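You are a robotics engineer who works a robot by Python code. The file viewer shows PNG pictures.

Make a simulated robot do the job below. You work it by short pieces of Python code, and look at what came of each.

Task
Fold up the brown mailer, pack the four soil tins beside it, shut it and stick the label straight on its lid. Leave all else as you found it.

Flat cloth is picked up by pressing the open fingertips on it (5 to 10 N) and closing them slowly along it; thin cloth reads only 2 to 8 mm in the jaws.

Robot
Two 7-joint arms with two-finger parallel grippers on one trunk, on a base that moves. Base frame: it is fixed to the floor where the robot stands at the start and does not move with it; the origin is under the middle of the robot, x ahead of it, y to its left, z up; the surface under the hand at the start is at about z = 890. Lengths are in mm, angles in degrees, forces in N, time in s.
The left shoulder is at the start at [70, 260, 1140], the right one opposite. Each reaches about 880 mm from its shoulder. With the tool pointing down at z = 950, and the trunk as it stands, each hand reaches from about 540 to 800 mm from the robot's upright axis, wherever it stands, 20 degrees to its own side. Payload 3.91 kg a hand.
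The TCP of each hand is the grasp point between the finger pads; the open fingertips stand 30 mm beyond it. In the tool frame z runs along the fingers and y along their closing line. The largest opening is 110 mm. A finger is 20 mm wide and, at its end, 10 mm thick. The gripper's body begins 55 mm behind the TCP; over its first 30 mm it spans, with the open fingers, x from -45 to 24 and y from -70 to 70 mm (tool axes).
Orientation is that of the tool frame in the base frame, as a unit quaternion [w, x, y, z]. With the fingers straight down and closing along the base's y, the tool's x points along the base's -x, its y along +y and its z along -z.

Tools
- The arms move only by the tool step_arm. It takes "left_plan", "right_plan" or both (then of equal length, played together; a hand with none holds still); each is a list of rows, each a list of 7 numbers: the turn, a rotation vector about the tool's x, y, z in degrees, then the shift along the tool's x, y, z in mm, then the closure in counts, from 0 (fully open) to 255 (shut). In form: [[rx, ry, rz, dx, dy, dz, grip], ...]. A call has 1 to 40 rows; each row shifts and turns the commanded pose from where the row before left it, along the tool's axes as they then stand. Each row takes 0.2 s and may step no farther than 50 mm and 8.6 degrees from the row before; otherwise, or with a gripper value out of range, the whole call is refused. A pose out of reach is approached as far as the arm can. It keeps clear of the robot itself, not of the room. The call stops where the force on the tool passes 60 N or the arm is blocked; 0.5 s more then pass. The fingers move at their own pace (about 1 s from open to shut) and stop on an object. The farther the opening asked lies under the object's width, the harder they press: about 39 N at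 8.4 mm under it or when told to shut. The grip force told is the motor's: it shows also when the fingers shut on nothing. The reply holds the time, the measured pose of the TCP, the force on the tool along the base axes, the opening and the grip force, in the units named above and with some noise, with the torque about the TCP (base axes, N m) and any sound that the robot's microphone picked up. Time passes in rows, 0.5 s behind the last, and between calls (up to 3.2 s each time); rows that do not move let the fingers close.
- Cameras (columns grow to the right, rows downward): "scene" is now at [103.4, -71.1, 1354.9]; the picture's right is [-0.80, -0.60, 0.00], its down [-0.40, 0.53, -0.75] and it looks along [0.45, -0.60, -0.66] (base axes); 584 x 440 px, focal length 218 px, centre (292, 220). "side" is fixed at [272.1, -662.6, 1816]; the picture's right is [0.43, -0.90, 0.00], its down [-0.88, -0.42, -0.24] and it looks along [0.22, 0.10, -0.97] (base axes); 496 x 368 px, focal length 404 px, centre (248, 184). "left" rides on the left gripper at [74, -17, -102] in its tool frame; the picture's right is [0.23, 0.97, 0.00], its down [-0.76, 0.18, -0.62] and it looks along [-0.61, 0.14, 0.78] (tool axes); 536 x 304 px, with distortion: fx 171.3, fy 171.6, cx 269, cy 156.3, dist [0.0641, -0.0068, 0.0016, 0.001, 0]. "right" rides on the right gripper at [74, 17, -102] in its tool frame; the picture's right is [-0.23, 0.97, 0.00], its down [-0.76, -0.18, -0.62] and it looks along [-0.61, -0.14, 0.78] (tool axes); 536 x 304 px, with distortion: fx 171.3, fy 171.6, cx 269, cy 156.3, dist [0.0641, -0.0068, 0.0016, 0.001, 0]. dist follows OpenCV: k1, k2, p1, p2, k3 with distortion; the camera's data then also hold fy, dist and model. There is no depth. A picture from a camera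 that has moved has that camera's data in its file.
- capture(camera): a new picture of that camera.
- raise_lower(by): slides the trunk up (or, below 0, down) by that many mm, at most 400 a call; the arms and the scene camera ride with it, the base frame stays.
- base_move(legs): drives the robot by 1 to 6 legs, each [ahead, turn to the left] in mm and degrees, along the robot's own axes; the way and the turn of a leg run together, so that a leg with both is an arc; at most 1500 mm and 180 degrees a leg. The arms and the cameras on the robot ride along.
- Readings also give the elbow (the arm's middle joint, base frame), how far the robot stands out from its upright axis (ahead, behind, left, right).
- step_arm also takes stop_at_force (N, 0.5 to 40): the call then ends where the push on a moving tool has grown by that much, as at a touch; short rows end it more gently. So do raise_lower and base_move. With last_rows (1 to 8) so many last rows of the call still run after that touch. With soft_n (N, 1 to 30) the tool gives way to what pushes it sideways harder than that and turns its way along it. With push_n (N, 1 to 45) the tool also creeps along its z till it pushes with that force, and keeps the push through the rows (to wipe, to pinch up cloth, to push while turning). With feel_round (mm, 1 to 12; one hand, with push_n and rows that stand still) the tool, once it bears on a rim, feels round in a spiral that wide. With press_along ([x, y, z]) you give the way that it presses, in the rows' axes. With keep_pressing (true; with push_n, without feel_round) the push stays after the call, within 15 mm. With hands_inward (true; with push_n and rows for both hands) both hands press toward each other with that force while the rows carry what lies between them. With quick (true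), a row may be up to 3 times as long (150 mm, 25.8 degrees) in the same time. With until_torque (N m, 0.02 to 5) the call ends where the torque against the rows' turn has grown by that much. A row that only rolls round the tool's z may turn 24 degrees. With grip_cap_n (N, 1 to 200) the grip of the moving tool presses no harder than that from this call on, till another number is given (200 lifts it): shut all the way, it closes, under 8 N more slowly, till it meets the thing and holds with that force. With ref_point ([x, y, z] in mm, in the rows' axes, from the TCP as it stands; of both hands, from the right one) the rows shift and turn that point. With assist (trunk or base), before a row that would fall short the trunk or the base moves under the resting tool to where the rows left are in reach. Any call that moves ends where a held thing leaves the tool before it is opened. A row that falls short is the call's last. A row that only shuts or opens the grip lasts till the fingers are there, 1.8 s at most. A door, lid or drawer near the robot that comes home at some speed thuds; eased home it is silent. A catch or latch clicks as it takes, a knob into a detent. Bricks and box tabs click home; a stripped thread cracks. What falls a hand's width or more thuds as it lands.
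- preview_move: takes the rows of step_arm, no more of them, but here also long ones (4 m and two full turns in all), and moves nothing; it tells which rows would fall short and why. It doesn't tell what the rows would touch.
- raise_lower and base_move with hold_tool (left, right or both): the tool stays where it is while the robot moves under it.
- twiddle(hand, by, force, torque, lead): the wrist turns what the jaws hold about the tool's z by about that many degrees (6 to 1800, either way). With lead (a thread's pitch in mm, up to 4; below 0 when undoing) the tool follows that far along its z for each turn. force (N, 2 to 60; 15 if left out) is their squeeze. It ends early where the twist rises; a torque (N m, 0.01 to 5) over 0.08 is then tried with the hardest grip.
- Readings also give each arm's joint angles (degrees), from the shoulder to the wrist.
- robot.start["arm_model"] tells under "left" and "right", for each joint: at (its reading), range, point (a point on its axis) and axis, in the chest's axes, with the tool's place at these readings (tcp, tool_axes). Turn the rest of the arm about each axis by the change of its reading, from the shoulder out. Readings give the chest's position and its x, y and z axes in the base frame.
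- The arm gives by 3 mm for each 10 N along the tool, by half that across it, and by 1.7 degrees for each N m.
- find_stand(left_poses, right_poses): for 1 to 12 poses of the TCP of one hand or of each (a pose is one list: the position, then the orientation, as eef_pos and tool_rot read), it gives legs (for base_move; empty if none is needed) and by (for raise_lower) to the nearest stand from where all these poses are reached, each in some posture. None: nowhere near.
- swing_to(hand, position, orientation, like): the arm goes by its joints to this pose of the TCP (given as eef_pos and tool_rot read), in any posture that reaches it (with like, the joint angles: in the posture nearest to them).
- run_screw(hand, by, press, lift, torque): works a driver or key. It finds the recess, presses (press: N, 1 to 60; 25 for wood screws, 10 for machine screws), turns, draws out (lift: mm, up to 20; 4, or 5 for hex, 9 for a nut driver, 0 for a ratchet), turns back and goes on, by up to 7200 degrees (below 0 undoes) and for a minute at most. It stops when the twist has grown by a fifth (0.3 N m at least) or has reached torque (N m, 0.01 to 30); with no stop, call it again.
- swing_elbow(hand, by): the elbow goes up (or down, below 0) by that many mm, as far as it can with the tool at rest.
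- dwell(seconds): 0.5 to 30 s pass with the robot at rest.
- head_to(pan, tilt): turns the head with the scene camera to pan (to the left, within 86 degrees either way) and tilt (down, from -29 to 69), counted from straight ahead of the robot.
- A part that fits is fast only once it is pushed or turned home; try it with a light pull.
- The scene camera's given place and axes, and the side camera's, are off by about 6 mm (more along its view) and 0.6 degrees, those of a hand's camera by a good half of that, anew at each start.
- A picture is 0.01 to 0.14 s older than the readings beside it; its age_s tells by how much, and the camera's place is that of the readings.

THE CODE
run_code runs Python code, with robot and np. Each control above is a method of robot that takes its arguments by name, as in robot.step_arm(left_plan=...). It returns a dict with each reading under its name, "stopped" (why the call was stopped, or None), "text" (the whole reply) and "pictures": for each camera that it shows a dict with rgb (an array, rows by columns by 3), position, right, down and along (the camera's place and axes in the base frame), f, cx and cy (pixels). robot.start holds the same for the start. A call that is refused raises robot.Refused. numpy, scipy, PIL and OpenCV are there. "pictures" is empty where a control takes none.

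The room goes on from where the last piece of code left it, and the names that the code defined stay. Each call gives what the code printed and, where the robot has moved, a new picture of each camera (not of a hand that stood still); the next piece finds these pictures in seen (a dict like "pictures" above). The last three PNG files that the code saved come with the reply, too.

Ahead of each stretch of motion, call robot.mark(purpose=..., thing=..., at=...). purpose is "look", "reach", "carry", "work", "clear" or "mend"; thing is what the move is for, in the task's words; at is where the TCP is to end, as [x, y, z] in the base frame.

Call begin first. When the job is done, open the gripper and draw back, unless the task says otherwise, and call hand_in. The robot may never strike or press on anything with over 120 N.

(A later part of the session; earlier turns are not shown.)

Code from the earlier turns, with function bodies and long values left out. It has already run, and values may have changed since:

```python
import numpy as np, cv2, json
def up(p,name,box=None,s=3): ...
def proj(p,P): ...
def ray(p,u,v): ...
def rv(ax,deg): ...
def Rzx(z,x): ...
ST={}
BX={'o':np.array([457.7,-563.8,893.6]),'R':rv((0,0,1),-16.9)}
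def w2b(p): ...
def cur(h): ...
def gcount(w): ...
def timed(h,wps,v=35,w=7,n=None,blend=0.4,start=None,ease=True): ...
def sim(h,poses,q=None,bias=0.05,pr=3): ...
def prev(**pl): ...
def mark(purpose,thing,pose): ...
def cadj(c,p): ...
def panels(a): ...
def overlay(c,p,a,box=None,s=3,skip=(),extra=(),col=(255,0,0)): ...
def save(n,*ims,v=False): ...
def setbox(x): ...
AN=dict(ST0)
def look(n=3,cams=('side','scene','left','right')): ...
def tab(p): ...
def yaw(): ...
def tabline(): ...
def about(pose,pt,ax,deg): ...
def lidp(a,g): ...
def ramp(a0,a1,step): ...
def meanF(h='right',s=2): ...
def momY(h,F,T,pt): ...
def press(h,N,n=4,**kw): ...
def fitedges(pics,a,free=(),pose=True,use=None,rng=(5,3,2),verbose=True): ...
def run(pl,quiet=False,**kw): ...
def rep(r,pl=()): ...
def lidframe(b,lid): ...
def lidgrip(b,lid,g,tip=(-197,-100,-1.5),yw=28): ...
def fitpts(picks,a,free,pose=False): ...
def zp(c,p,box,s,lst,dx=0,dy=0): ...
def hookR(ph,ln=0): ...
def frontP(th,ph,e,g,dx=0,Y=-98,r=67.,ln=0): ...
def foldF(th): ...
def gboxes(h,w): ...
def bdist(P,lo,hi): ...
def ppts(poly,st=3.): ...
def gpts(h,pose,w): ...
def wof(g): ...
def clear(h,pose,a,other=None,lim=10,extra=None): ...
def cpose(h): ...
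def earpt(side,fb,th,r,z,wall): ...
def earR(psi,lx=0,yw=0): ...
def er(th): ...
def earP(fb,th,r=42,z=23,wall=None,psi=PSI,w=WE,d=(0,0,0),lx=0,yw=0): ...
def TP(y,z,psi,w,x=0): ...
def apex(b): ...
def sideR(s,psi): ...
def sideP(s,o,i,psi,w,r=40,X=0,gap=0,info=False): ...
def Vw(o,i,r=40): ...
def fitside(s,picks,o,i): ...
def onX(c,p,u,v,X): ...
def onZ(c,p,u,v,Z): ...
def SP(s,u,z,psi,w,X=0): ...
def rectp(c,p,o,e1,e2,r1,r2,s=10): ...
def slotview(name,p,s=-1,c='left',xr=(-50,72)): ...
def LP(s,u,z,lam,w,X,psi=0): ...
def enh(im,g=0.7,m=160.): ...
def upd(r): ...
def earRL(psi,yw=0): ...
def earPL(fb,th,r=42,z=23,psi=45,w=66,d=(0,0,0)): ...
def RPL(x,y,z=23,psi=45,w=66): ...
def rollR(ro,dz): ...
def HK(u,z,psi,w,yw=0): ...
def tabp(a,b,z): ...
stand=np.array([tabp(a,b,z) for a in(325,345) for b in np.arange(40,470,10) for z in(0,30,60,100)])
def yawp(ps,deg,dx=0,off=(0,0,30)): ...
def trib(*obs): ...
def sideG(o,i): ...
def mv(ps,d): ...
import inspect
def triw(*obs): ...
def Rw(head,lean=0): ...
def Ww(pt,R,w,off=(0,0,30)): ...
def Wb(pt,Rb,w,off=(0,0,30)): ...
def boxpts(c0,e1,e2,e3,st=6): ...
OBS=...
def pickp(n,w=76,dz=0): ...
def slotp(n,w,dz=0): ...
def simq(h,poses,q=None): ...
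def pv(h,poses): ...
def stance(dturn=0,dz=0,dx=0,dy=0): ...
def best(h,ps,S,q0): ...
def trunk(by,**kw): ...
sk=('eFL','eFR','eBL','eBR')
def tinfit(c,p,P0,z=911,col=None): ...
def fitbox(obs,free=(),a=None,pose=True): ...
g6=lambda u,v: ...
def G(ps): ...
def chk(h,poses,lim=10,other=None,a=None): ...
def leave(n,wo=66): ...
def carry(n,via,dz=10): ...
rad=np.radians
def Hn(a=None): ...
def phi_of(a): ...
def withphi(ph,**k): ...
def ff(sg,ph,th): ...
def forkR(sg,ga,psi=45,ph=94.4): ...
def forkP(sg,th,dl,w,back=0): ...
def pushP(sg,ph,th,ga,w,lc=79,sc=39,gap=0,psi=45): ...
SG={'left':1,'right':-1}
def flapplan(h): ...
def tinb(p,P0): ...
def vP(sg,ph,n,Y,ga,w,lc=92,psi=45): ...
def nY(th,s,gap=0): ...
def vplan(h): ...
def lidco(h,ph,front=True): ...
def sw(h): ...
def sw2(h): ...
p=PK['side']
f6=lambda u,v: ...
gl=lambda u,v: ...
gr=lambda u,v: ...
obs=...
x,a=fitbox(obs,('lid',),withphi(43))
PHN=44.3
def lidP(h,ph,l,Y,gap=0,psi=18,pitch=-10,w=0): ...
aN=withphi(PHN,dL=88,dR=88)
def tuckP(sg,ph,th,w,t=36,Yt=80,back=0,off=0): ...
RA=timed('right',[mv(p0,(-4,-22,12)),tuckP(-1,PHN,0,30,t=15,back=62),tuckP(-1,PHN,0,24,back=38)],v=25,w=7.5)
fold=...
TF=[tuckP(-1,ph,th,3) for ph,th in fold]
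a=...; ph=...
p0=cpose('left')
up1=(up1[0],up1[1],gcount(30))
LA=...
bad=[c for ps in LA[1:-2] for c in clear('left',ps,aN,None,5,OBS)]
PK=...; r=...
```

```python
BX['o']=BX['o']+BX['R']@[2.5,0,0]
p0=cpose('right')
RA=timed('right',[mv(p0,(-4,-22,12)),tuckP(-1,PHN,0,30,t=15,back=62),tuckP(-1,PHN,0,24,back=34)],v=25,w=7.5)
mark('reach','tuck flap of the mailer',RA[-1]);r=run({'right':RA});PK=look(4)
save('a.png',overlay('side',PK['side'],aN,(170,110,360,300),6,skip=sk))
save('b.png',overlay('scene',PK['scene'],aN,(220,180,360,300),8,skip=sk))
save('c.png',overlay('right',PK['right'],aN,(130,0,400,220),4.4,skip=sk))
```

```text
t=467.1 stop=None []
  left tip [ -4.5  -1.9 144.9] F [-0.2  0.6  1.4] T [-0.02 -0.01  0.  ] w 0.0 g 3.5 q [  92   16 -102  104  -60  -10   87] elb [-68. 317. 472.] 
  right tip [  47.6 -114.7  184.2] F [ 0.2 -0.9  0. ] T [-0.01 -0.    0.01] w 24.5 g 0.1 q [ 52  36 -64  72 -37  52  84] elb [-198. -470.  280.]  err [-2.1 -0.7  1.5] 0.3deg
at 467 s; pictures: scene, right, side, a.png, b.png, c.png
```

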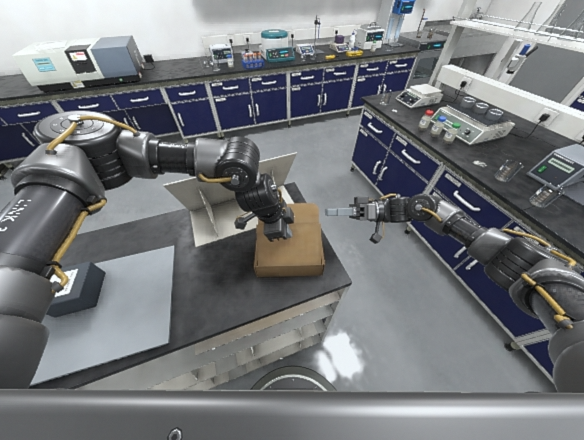

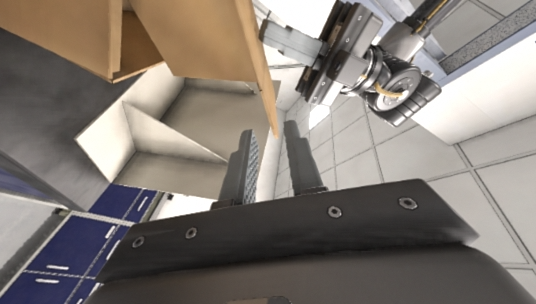

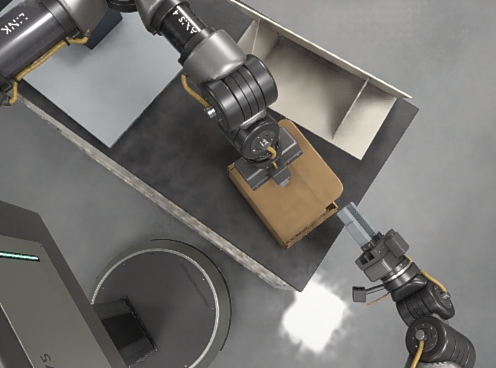

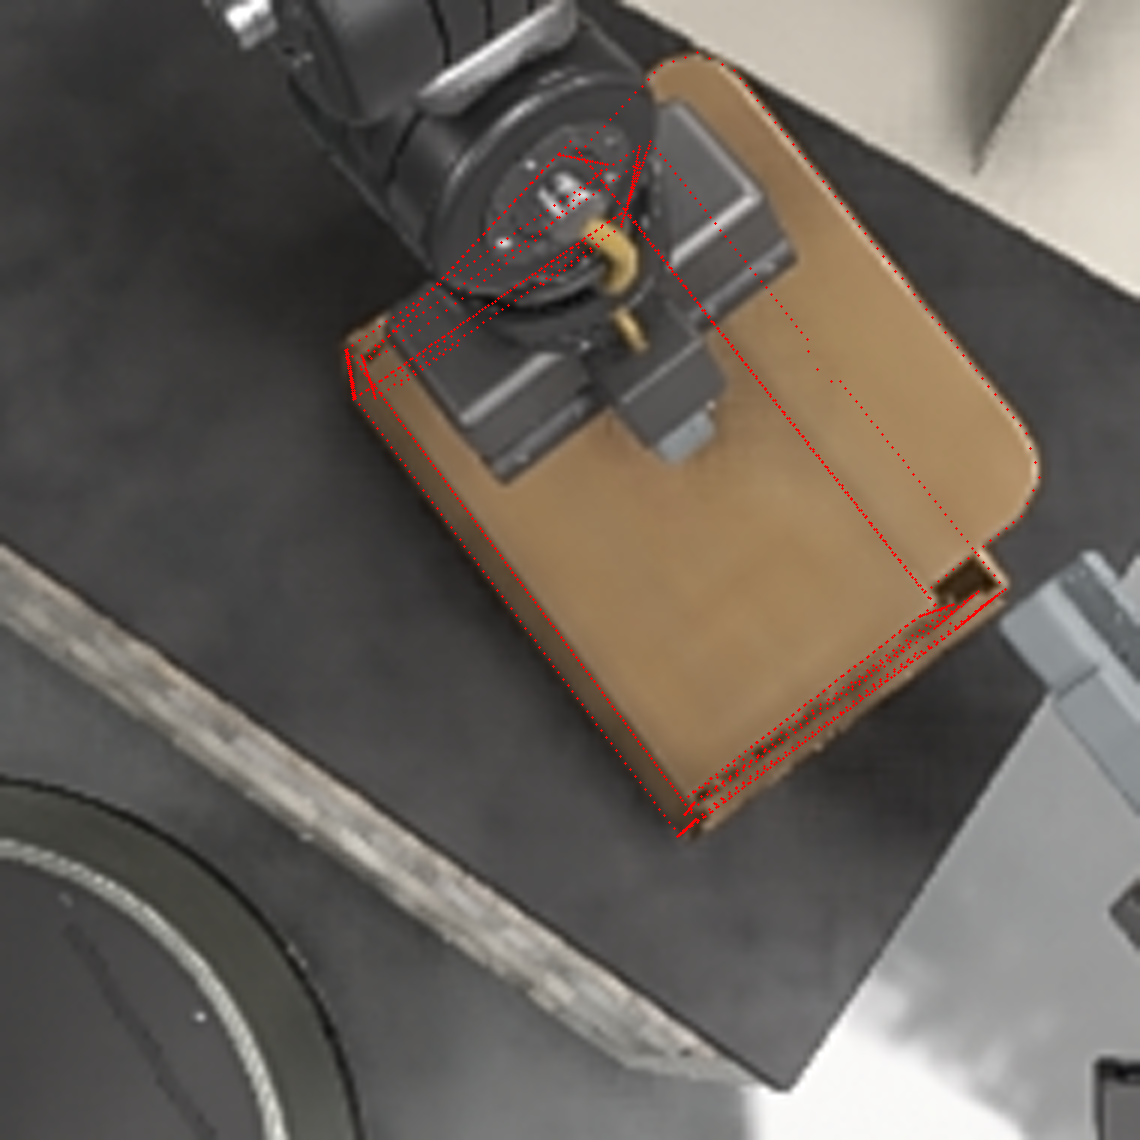

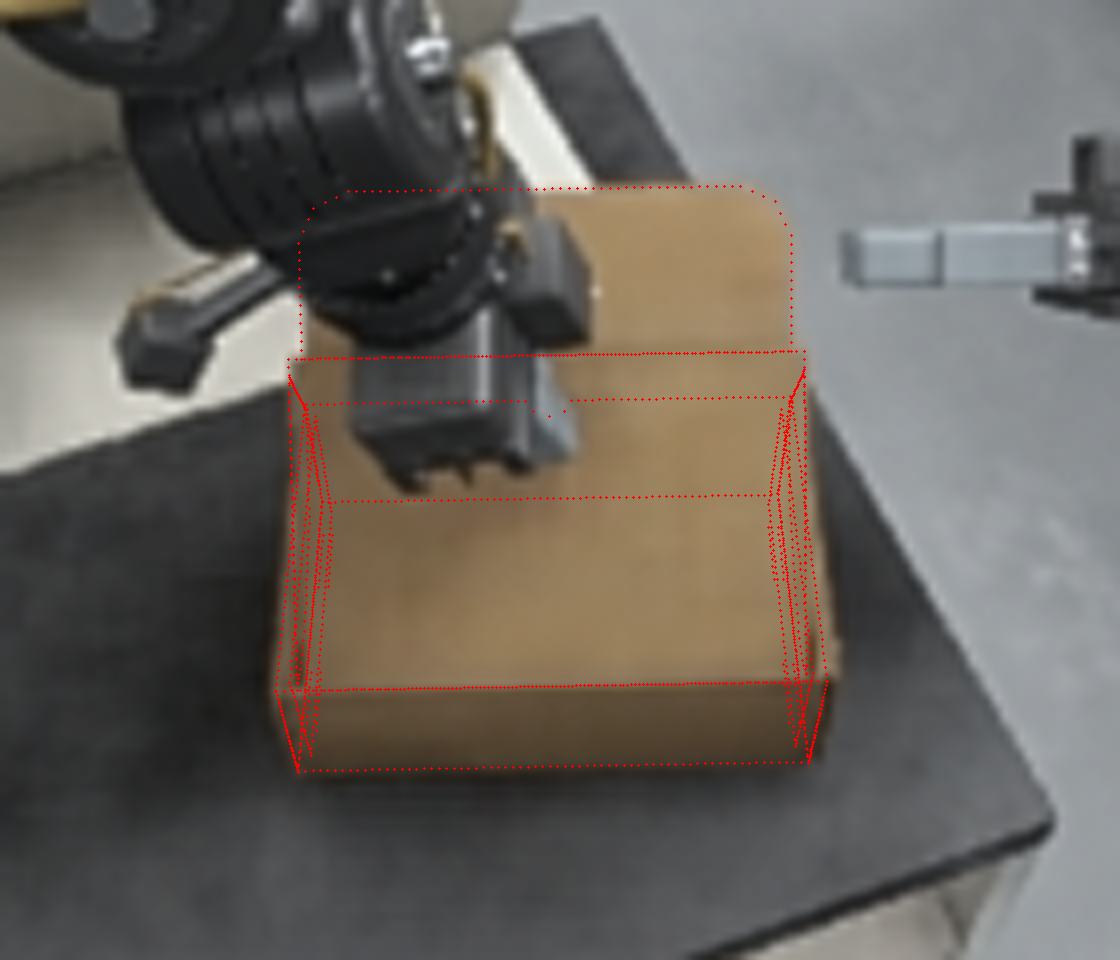

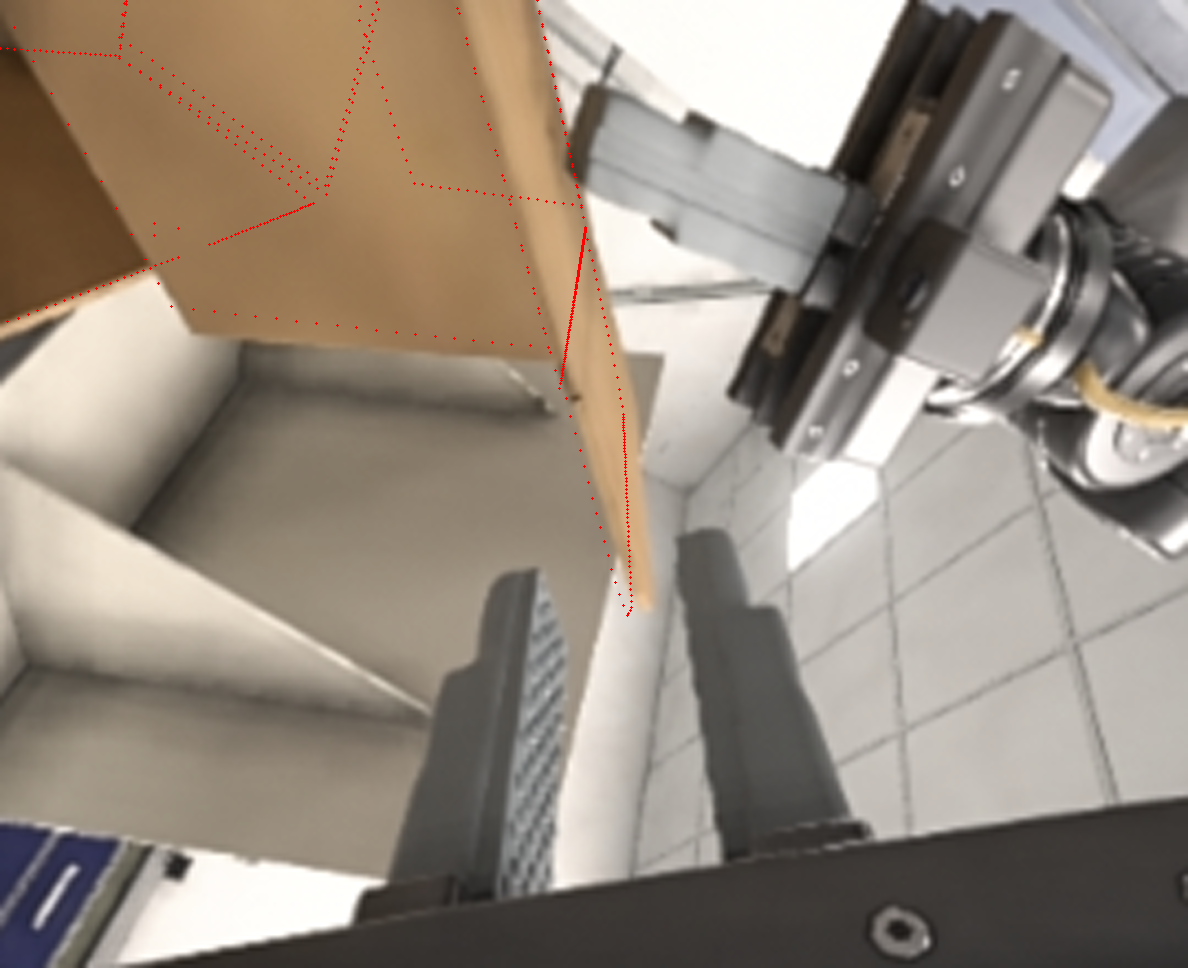

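```python
def onY(c,p,u,v,Y):
    o,d=ray(cadj(c,p),u,v);o=w2b(o);d=BX['R'].T@d;return o+d*(Y-o[1])/d[1]
def lco(P,ph):
    o,u,d,m=ff(1,ph,90);c=P-Hn();return np.array([c@u,c@d]).round(1)
up(PK['right'],'a.png',(160,50,300,150),8.5)
gr=lambda u,v:('right',PK['right'],130+u/4.4,v/4.4)
for n,u,v,Y in[('flap corner',192,333,-101.5),('flap root',556,360,-99.5),('lid corner',577,399,-98),('tuck tip',648,609,-80),('tuck side',617,555,-93),('left tip',570,172,-8)]:
    P=onY(*gr(u,v),Y);print(n,P.round(1),lco(P,45))
p,R=cur('right');print('tips',lco(w2b(p+R@[0,0,30]),45))
q=cadj('right',PK['right'])
for pt in[(8,12.25,30),(8,-12.25,30),(10,12.25,20),(10,-12.25,20),(10,22.25,22),(10,-22.25,22),(10,22.25,-5),(10,-22.25,-5)]:print(pt,((proj(q,p+R@np.array(pt))[0]-(130,0))*4.4).round())
```

```text
flap corner [  47.8 -101.5  101.7] [105.3  58.1]
flap root [ 20.3 -99.5 155.4] [123.8   0.7]
lid corner [ 24.6 -98.  161.9] [131.5  -0.9]
tuck tip [ 64.8 -80.  204. ] [189.6  -2.2]
tuck side [ 50.1 -93.  186. ] [1.665e+02 1.000e-01]
left tip [  3.9  -8.  145. ] [104.8  -3.6]
tips [163.4  -0.4]
(8, 12.25, 30) [672. 544.]
(8, -12.25, 30) [543. 572.]
(10, 12.25, 20) [674. 561.]
(10, -12.25, 20) [537. 591.]
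(10, 22.25, 22) [731. 543.]
(10, -22.25, 22) [484. 596.]
(10, 22.25, -5) [755. 632.]
(10, -22.25, -5) [461. 690.]
at 467 s; pictures: a.png
```

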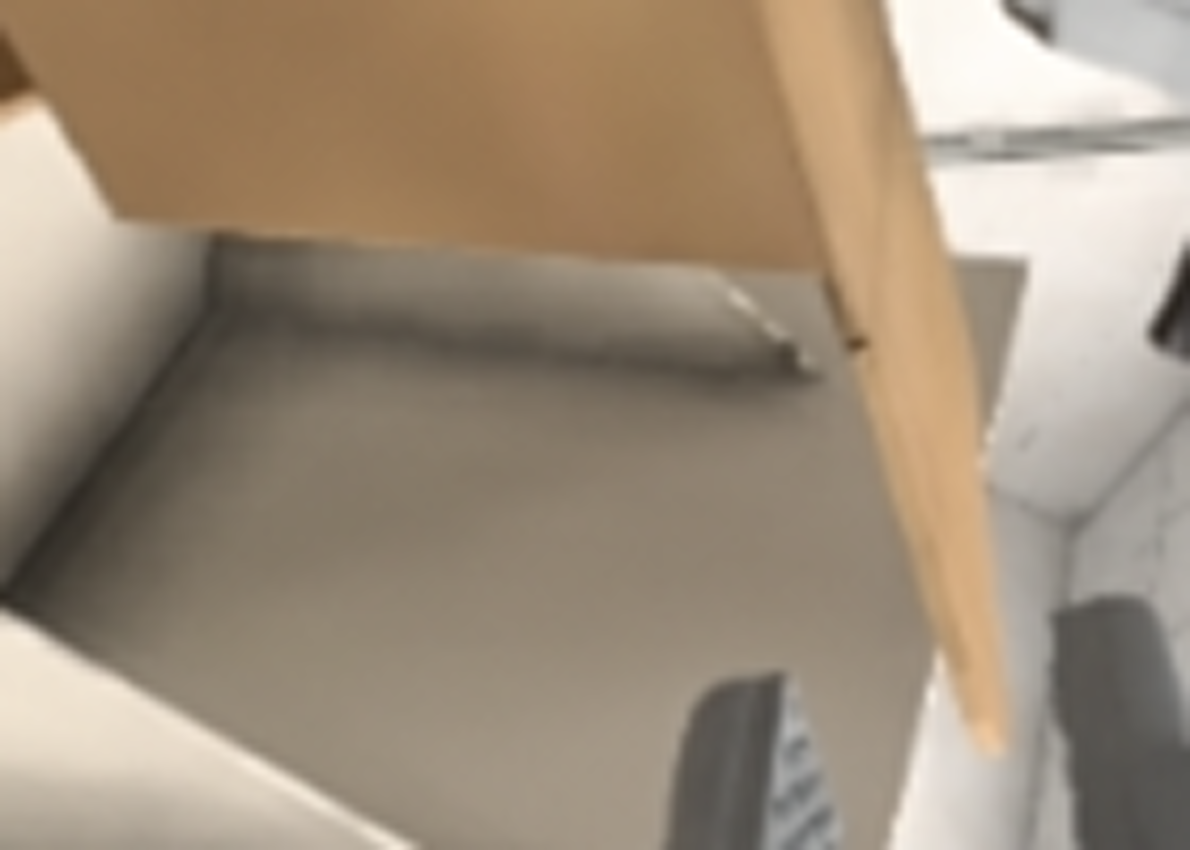

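```python
im=PK['side']['rgb'];save('a.png',cv2.resize(enh(im[185:230,305:350],0.9,190.),None,fx=22,fy=22,interpolation=cv2.INTER_CUBIC))
u_=np.array([np.cos(rad(45)),0,np.sin(rad(45))]);o_=Hn()+1.5*np.array([-u_[2],0,u_[0]])
ims=[rectp(c,PK[c],o_,(0,-1,0),-u_,(-110,110),(-200,10),s=4) for c in('side','scene')]
ims=[enh(i,1.0,185.).copy() for i in ims]
for i in ims:
    for l in(0,128,191):cv2.line(i,(0,int((200-l)*4)),(60,int((200-l)*4)),(255,0,0),1);cv2.line(i,(850,int((200-l)*4)),(880,int((200-l)*4)),(255,0,0),1)
save('b.png',ims[0]);save('c.png',ims[1])
```

```text
at 467 s; pictures: a.png, b.png, c.png
```

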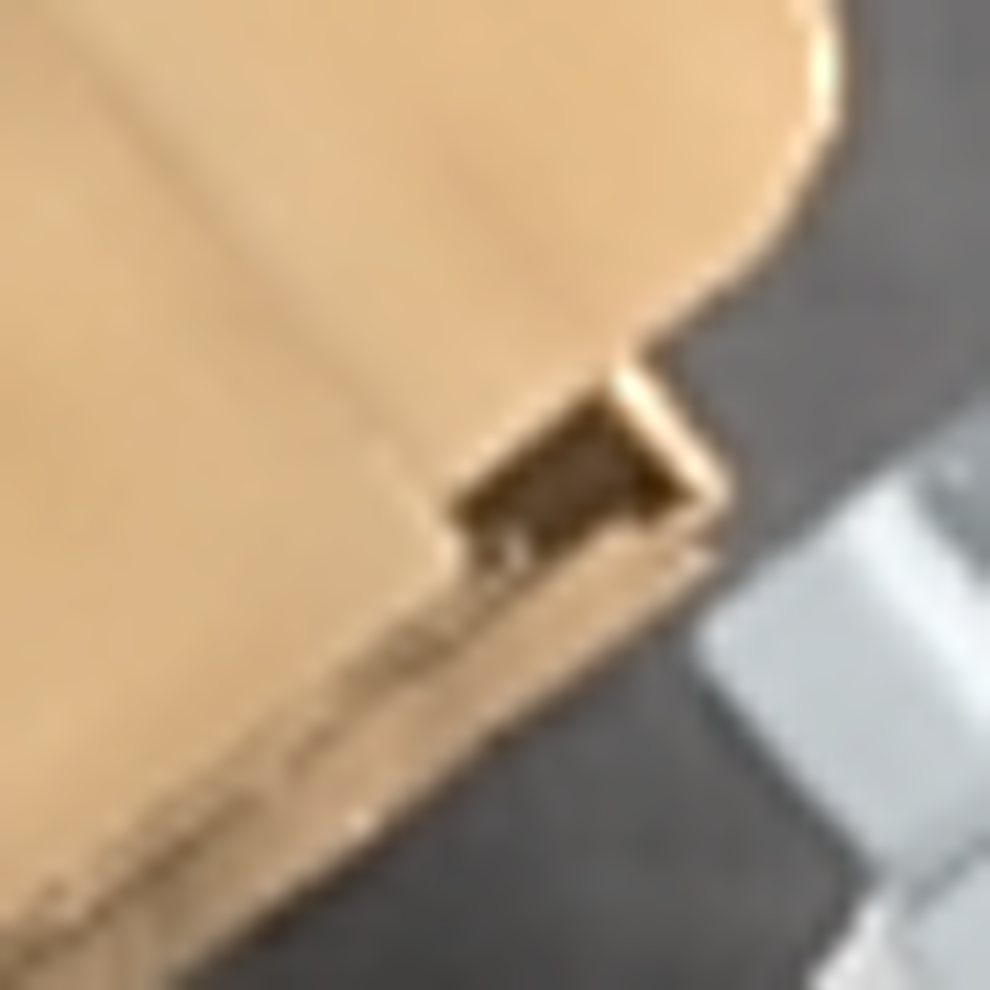

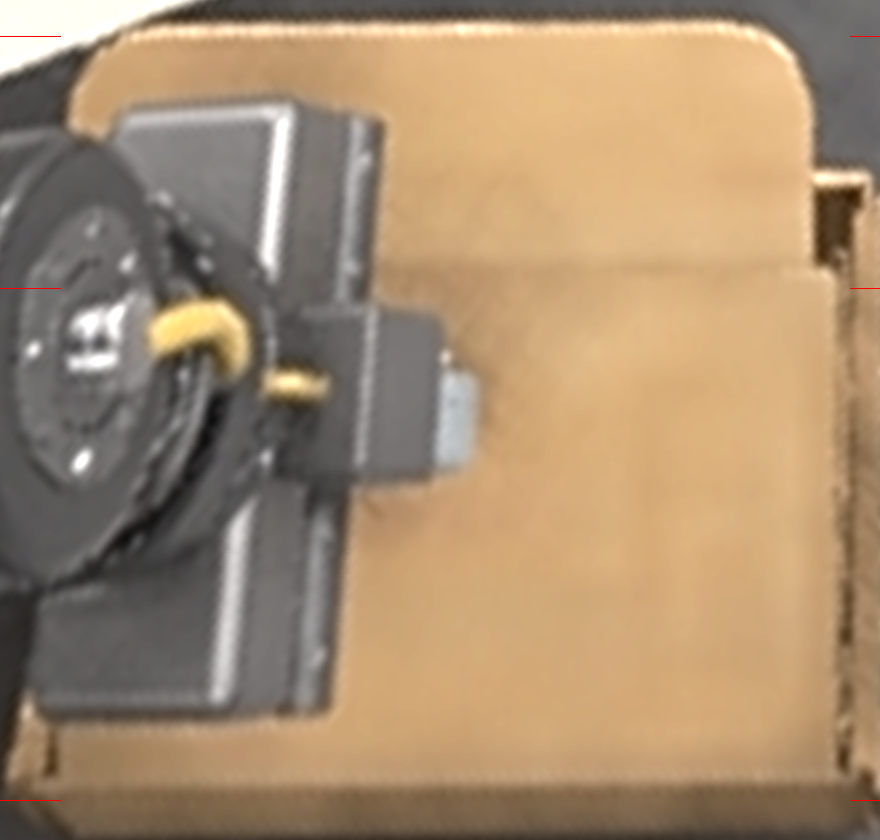

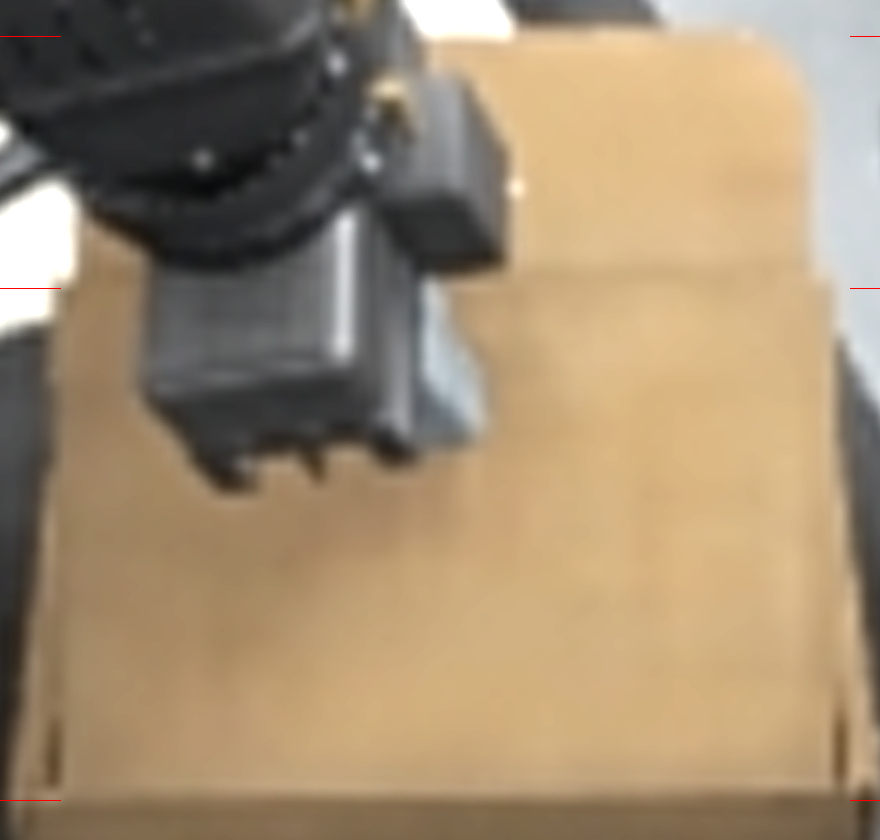

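```python
src=inspect.getsource(panels).replace('-264','-267').replace('(-136,98),(-267','(-136,98),(-267').replace('(-237,156.5),(-257,98)','(-240.5,156.5),(-260,98)')
_old_panels=panels
exec(src)
AN['b']=91.0;PHN=45.3;LL=131.
def tuckP(sg,ph,th,w,t=36,Yt=80,back=0,off=0):
    E=Hn()+[0,0,.7]+LL*np.array([np.cos(rad(ph)),0,np.sin(rad(ph))]);e=np.array([np.cos(rad(ph-th)),0,np.sin(rad(ph-th))]);o=np.array([-e[2],0,e[0]])
    return Wb(E+t*e+off*o+[0,sg*Yt,0],Rzx((0,-sg,0),-e),w,(0,0,30+back))
def strP(ph,th,w=70,t=41,gf=0,gr_=1.5,Y=4,psi=15):
    "left jaws straddle the tuck's crease: front tip on the tuck at t, rear tip over the lid"
    u=np.array([np.cos(rad(ph)),0,np.sin(rad(ph))]);n=np.array([u[2],0,-u[0]]);k=1.5+gf
    lf,nf=LL+t*np.cos(rad(th))+k*np.sin(rad(th)),t*np.sin(rad(th))-k*np.cos(rad(th))
    al=np.degrees(np.arcsin((nf+1.5+gr_)/w));R=rv((0,1,0),al-ph)@forkR(1,0,psi,90);yf=np.sign(R[0,1])
    return Wb(Hn()+[0,Y,.7]+lf*u+nf*n,R,w,(8,yf*w/2,29.5))
aN=withphi(PHN,dL=88,dR=88)
save('c.png',overlay('right',PK['right'],aN,(130,0,400,220),4.4,skip=sk))
save('a.png',overlay('side',PK['side'],aN,(170,110,360,300),6,skip=sk))
fold=[(45.3,2),(45.2,7),(45,14),(44.5,21.5),(44,29),(43.5,36.5),(43,44),(42.5,51.5),(42,59),(41.5,66.5),(41,74),(40.5,81.5),(40,88),(39.6,92),(39.5,92),(39.2,88),(39,81),(38.7,73),(38.4,66),(38.1,61.5),(38,60)]
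TF=[tuckP(-1,ph,th,0) for ph,th in fold]
hov=mv(strP(38,60),(0,0,9))
p0=cpose('left');LF=timed('left',[mv(p0,(-4,0,14))[:2]+(gcount(10),),mv(hov,(-6,0,40))[:2]+(gcount(60),),hov],n=len(TF))
for i,((ph,th),ps,l) in enumerate(zip(fold,TF,LF)):
    a=withphi(ph,dL=88,dR=88,tuck=th)
    print(i,ph,th,[c for c in clear('right',ps,a,l,8,OBS) if not c.startswith('tuck/f')],clear('left',l,a,None,14,OBS))
push=[(38,60),(37,66),(36,73),(35,80),(34,87),(33,93),(32,98),(31,101),(28,101),(25,101),(22,101),(20.5,101)]
PL=[strP(*x) for x in push]
for (ph,th),l in zip(push,PL):
    a=withphi(ph,dL=88,dR=88,tuck=th);print(ph,th,panels(a)['tuck'][3].round(1),w2b(l[0]+30*l[1][:,2]).round(),clear('left',l,a,None,10,OBS))
sim('left',LF+PL,pr=8)
```

```text
0 45.3 2 [] ['lid/f+ 3']
1 45.2 7 [] ['lid/f+ 5']
2 45 14 [] ['lid/f+ 9']
3 44.5 21.5 [] ['lid/f+ 9']
4 44 29 [] ['lid/f+ 9', 'tuck/f+ 11']
5 43.5 36.5 [] ['lid/f+ 8', 'tuck/f+ 8']
6 43 44 [] ['lid/f+ 8', 'tuck/f+ 8']
7 42.5 51.5 [] ['lid/f+ 11', 'tuck/f+ 11']
8 42 59 [] ['lid/f+ 13', 'tuck/f+ 13']
9 41.5 66.5 [] []
10 41 74 [] []
11 40.5 81.5 [] []
12 40 88 ['dR/f- 6'] []
13 39.6 92 ['dR/f- 4'] []
14 39.5 92 ['dR/f- 4'] []
15 39.2 88 ['dR/f- 6'] []
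16 39 81 [] []
17 38.7 73 [] []
18 38.4 66 [] []
19 38.1 61.5 [] ['lid/f- 11', 'tuck/f+ 11']
20 38 60 [] ['lid/f- 10', 'tuck/f+ 9']
38 60 [ 93.1  74.  127.2] [ 40.  -4. 134.] ['lid/f- 3', 'tuck/f+ 1']
37 66 [ 91.3  74.  118.7] [ 40.  -4. 129.] ['lid/f- 3', 'tuck/f+ 1']
36 73 [ 88.1  74.  109.9] [ 38.  -4. 124.] ['lid/f- 4', 'tuck/f+ 1']
35 80 [ 83.9  74.  101.7] [ 36.  -4. 120.] ['lid/f- 4', 'tuck/f+ 1']
34 87 [78.9 74.  94.3] [ 33.  -4. 115.] ['lid/f- 4', 'tuck/f+ 1']
33 93 [74.1 74.  88.4] [ 31.  -4. 111.] ['lid/f- 3', 'tuck/f+ 1']
32 98 [69.7 74.  83.6] [ 28.  -4. 107.] ['lid/f- 3', 'tuck/f+ 1']
31 101 [67.  74.  80.1] [ 27.  -4. 105.] ['lid/f- 3', 'tuck/f+ 1']
28 101 [67.4 74.  73.1] [ 28.  -4. 100.] ['lid/f- 3', 'tuck/f+ 1']
25 101 [67.4 74.  66.1] [30. -4. 95.] ['lid/f- 3', 'tuck/f+ 1']
22 101 [67.1 74.  59.2] [31. -4. 90.] ['f/f+ 9', 'lid/f- 3', 'tuck/f+ 1']
20.5 101 [66.8 74.  55.7] [32. -4. 87.] ['f/f+ 6', 'lid/f- 3', 'tuck/f+ 1']
0 [  92   16 -102  105  -60  -11   87] err 0.0 marg 24 elbow [-67. 320. 473.] wr [-40.  92. 425.]
8 [  96   14 -102  100  -62   -3   86] err 0.0 marg 22 elbow [-67. 309. 496.] wr [-21.  83. 454.]
16 [  96   11 -104   90  -61    3   81] err 0.0 marg 23 elbow [-64. 290. 495.] wr [  7.  73. 447.]
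24 [  91    9 -105   79  -62   10   75] err 0.0 marg 22 elbow [-62. 274. 463.] wr [ 38.  69. 407.]
32 [  87    0 -112   56  -65   32   64] err 0.0 marg 19 elbow [-65. 220. 437.] wr [ 83.  53. 365.]
at 467 s; pictures: c.png, a.png
```

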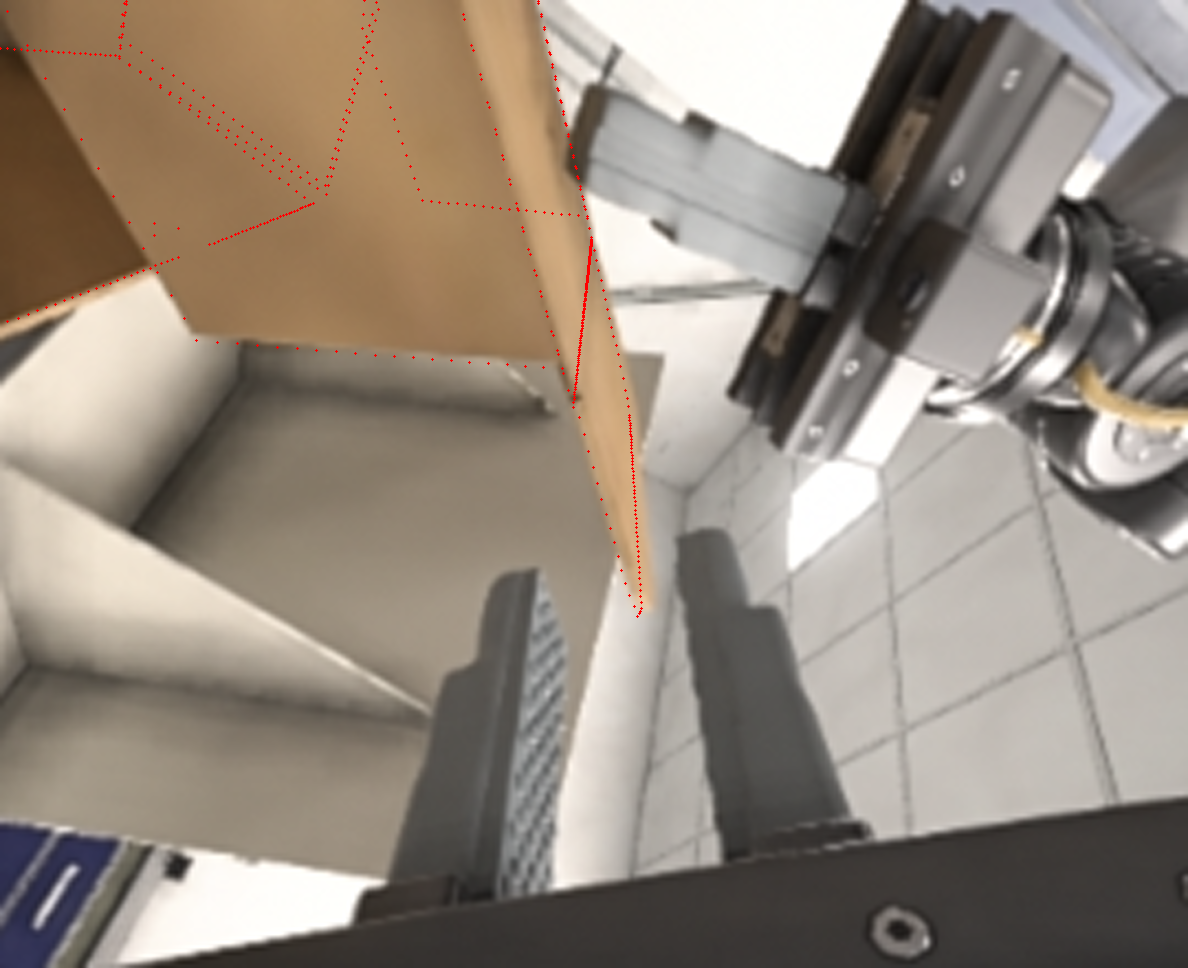

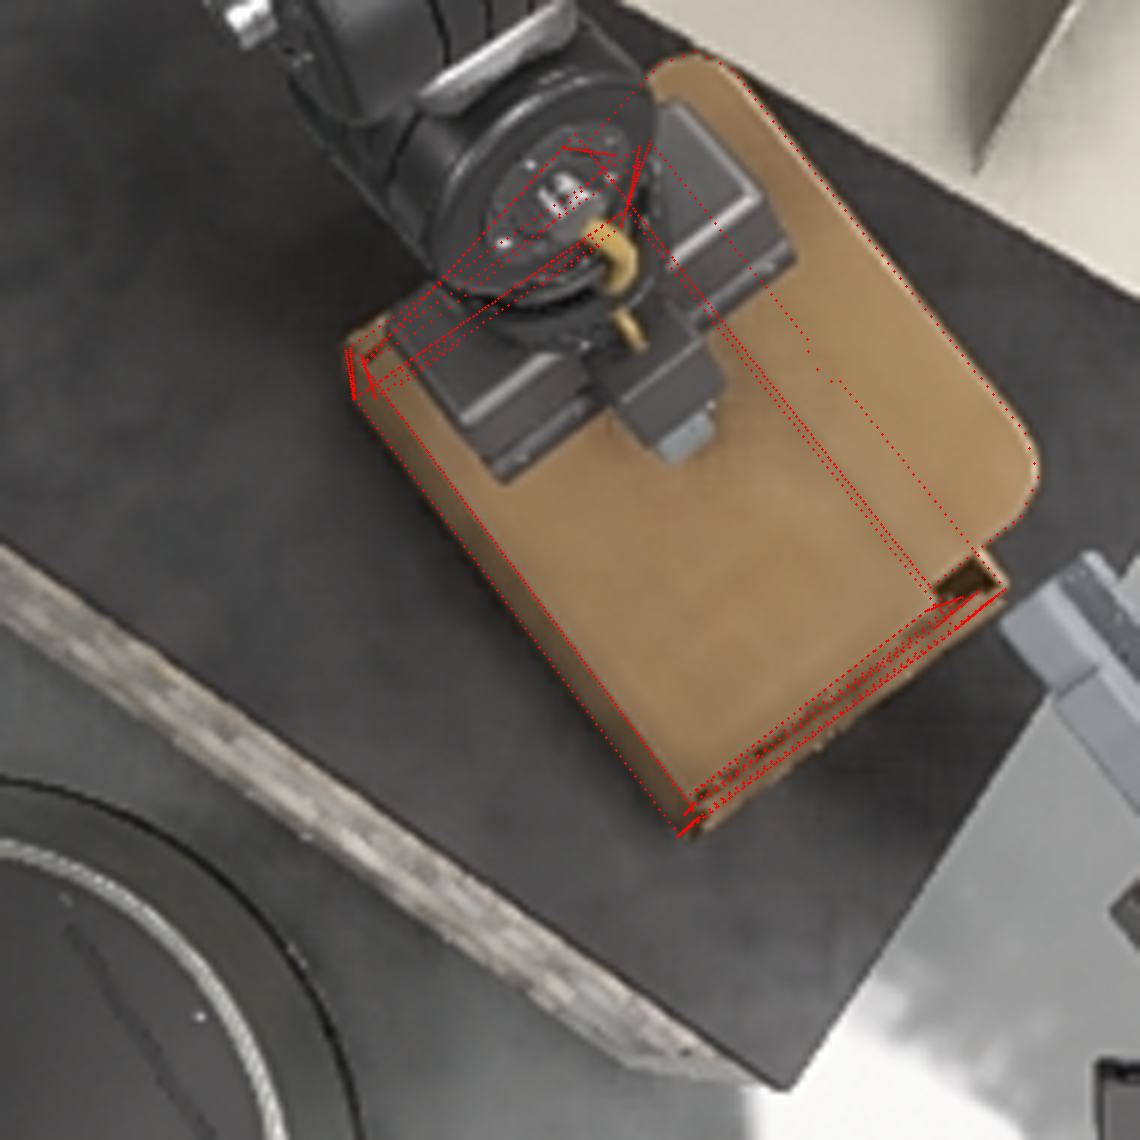

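```python
co=(1.3,0,-1.0)
TF=[mv(t_,co) for t_ in TF];pin=mv(tuckP(-1,PHN,0,16),co)
r=run({'right':timed('right',[pin],n=5)+[(pin[0],pin[1],255.)]},grip_cap_n=28)
if 1<ST['right_gripper_width']<5:
    mark('work','tuck flap of the mailer',TF[14])
    r=run({'right':TF[:15],'left':LF[:15]});PK=look(3);a=withphi(39.5,dL=88,dR=88,tuck=92)
    save('a.png',overlay('side',PK['side'],a,(170,110,360,300),6,skip=sk))
    save('b.png',overlay('left',PK['left'],a,(130,0,430,220),4,skip=sk))
    save('c.png',overlay('right',PK['right'],a,(110,0,380,220),4.4,skip=sk))
```

```text
t=469.6 stop=None []
  left tip [ -4.5  -1.9 144.8] F [-0.5 -0.6  1.2] T [-0.02  0.01  0.03] w 0.0 g 3.5 q [  92   16 -102  104  -60  -10   87] elb [-68. 317. 472.] 
  right tip [ 51.7 -80.7 188.5] F [-0.2  0.4 -0.4] T [ 0.   -0.07  0.05] w 1.8 g 24.4 q [ 52  33 -63  73 -36  49  84] elb [-194. -453.  274.]  err [-0.5 -0.7  1.9] 0.3deg
t=473.0 stop=None []
  left tip [ 37.1  -5.9 170.7] F [ 0.3  0.4 -1.2] T [-0.01 -0.03 -0.03] w 62.1 g 0.1 q [  95   12 -102   91  -64    2   81] elb [-68. 293. 496.]  err [ 2.  -2.  -1.8] 0.1deg
  right tip [ 55.5 -79.8 125. ] F [-0.3 -0.6  0.4] T [ 0.18 -0.15  0.06] w 1.8 g 24.0 q [ 50  22 -52  48 -65  50 150] elb [-175. -389.  248.]  err [-2.2  0.2  2.3] 0.3deg
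at 473 s; pictures: scene, right, left, side, a.png, b.png, c.png
```

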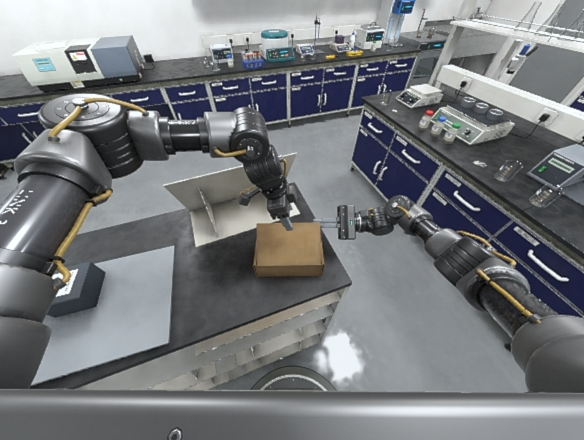

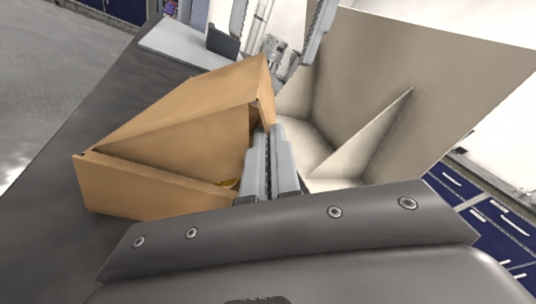

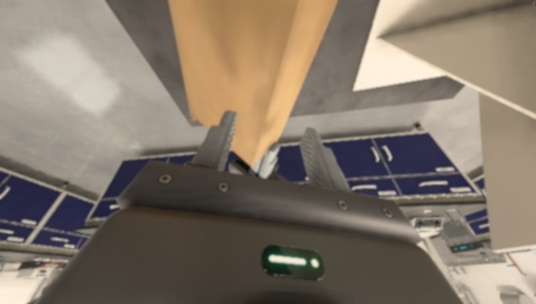

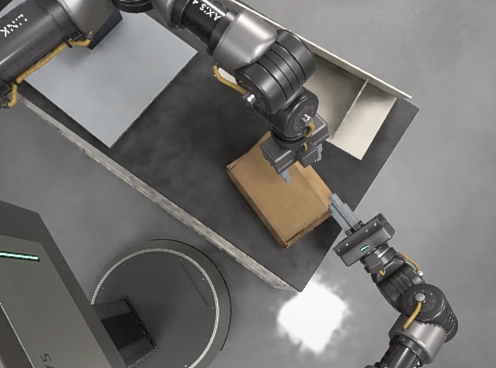

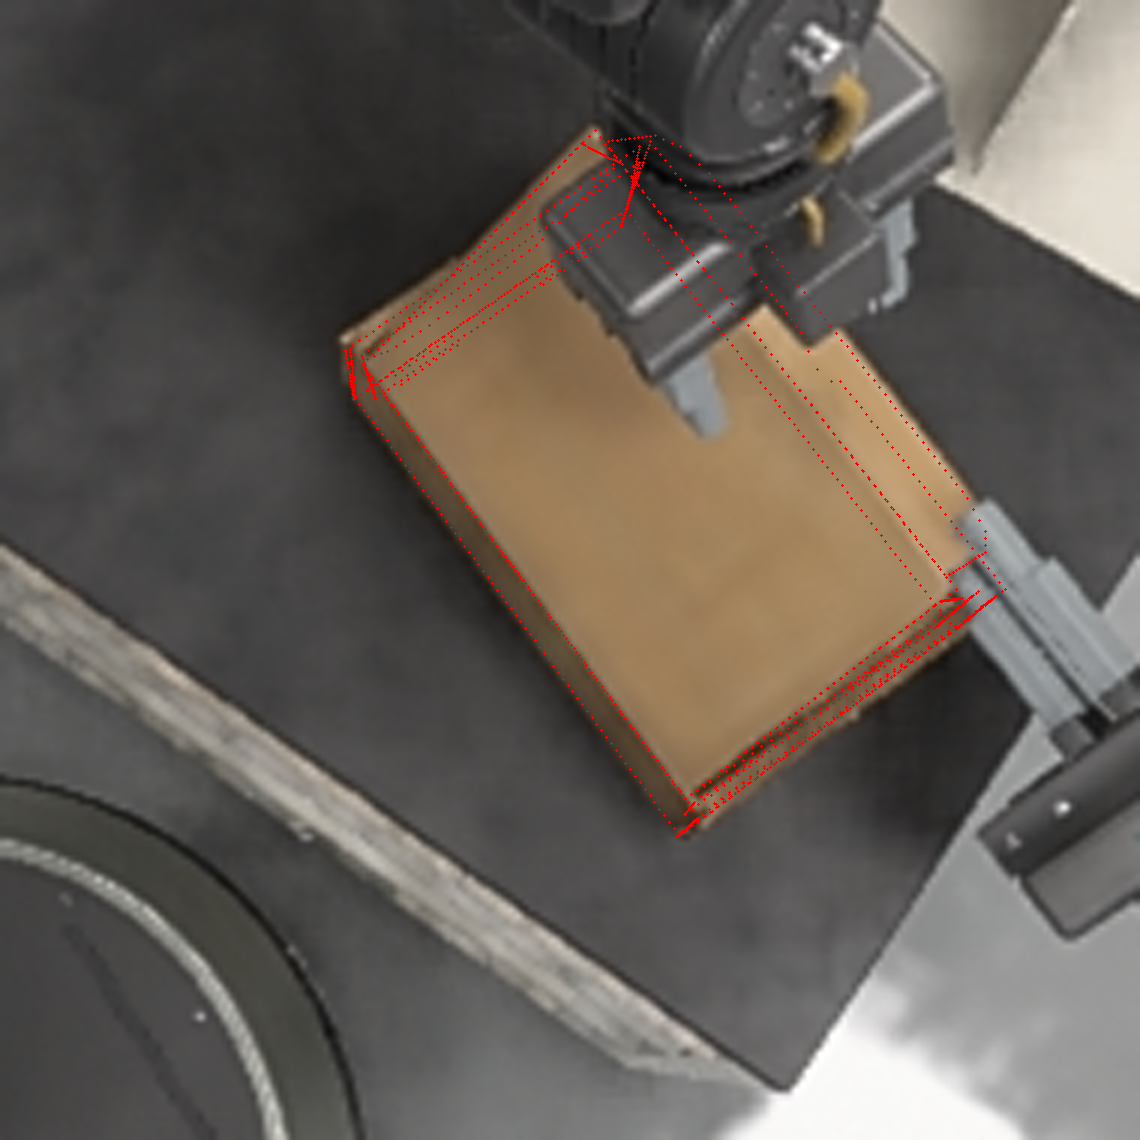

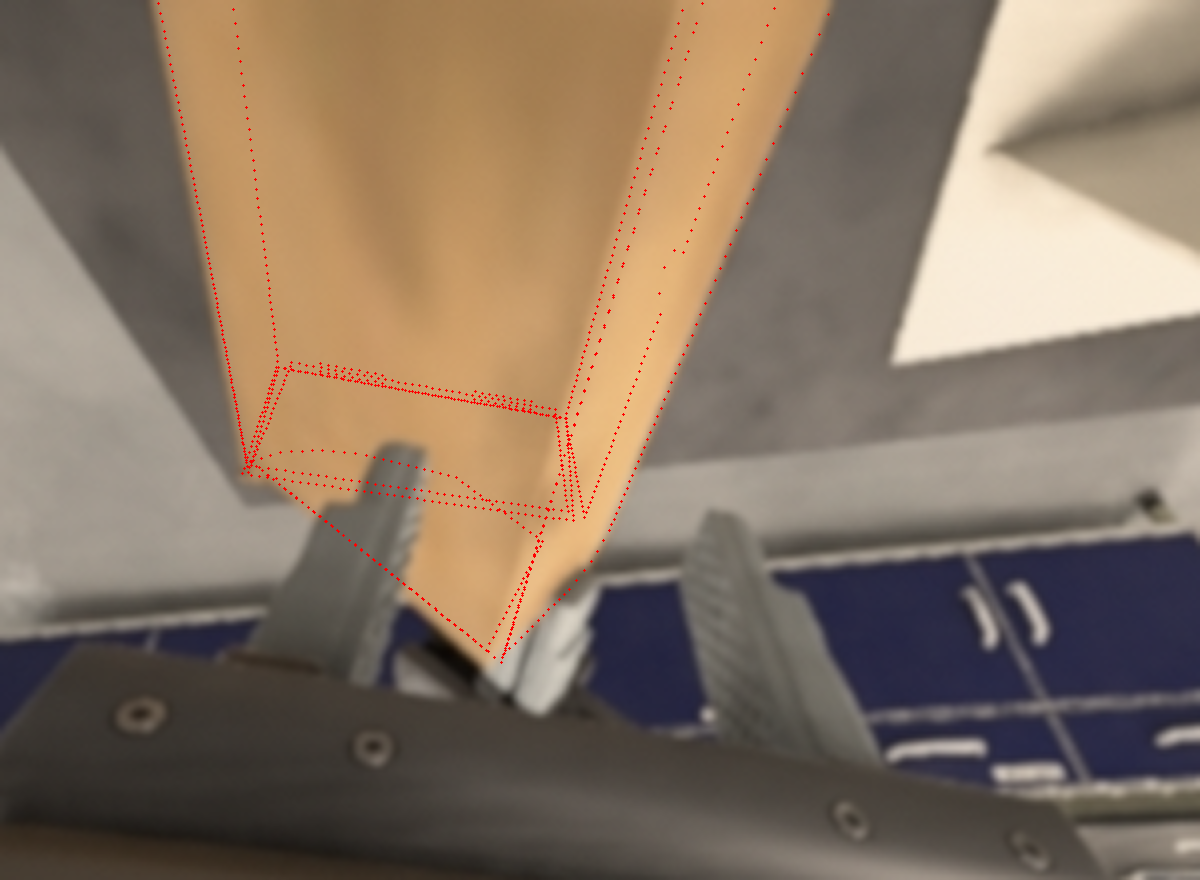

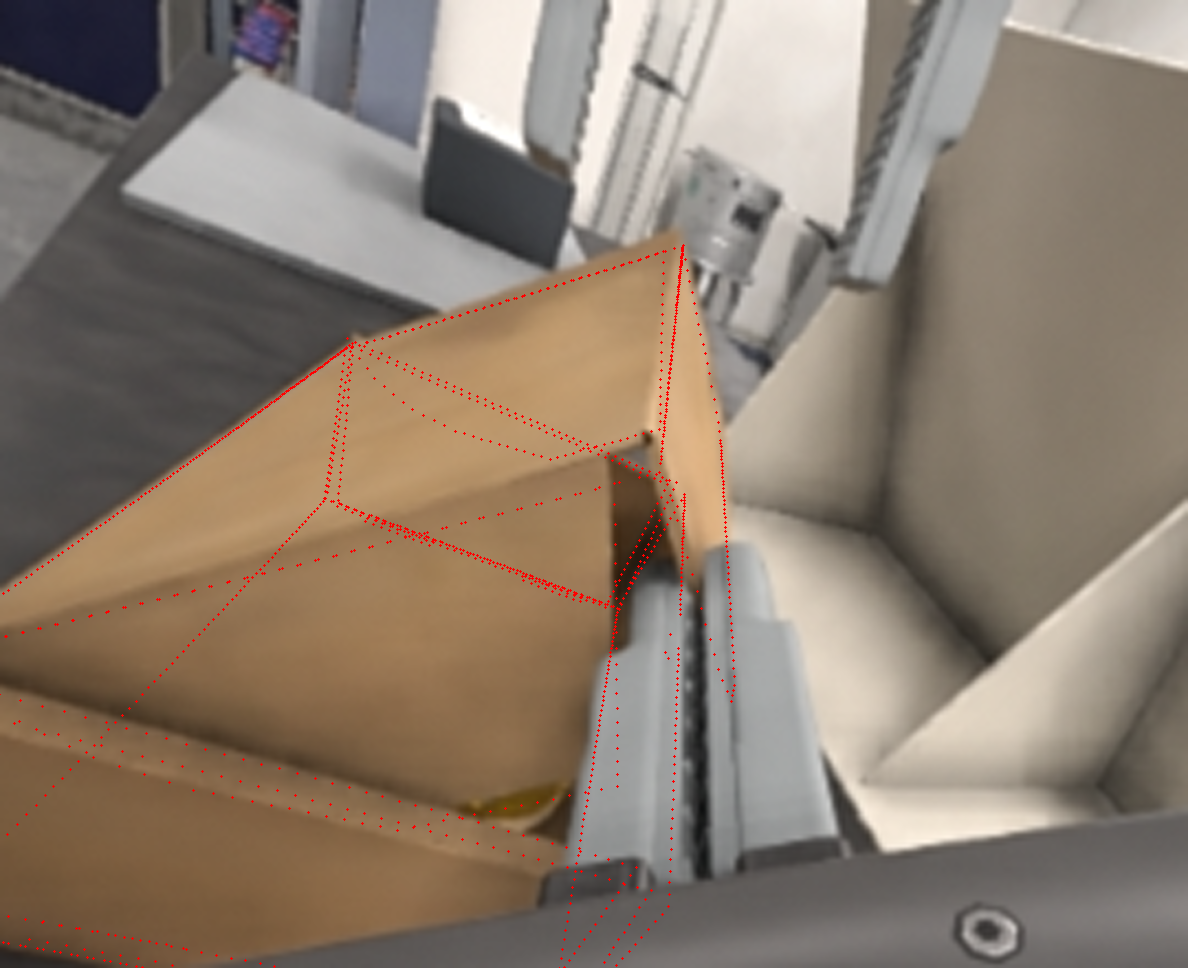

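```python
TF2=[mv(t_,(0.8,0,-1.2)) for t_ in TF[15:]]
r=run({'right':TF2,'left':LF[15:]});PK=look(3);a=withphi(38.5,dL=88,dR=88,tuck=60)
save('a.png',overlay('side',PK['side'],a,(170,110,360,300),6,skip=sk))
save('b.png',overlay('left',PK['left'],a,(130,0,430,220),4,skip=sk))
save('c.png',overlay('right',PK['right'],a,(110,0,380,220),4.4,skip=sk))
```

```text
t=474.7 stop=None []
  left tip [ 40.   -5.  141.7] F [ 0.2  0.8 -0.6] T [ 0.    0.01 -0.01] w 68.7 g 0.1 q [  92   11 -103   88  -62    1   78] elb [-69. 287. 474.]  err [-0.1 -1.1 -1.3] 0.5deg
  right tip [ 70.9 -80.5 137. ] F [-1.2  0.3  0.1] T [ 0.09 -0.04  0.12] w 1.8 g 24.0 q [ 53  23 -60  50 -56  55 129] elb [-166. -396.  263.]  err [-1.1 -0.5  3.1] 0.4deg
at 475 s; pictures: scene, right, left, side, a.png, b.png, c.png
```

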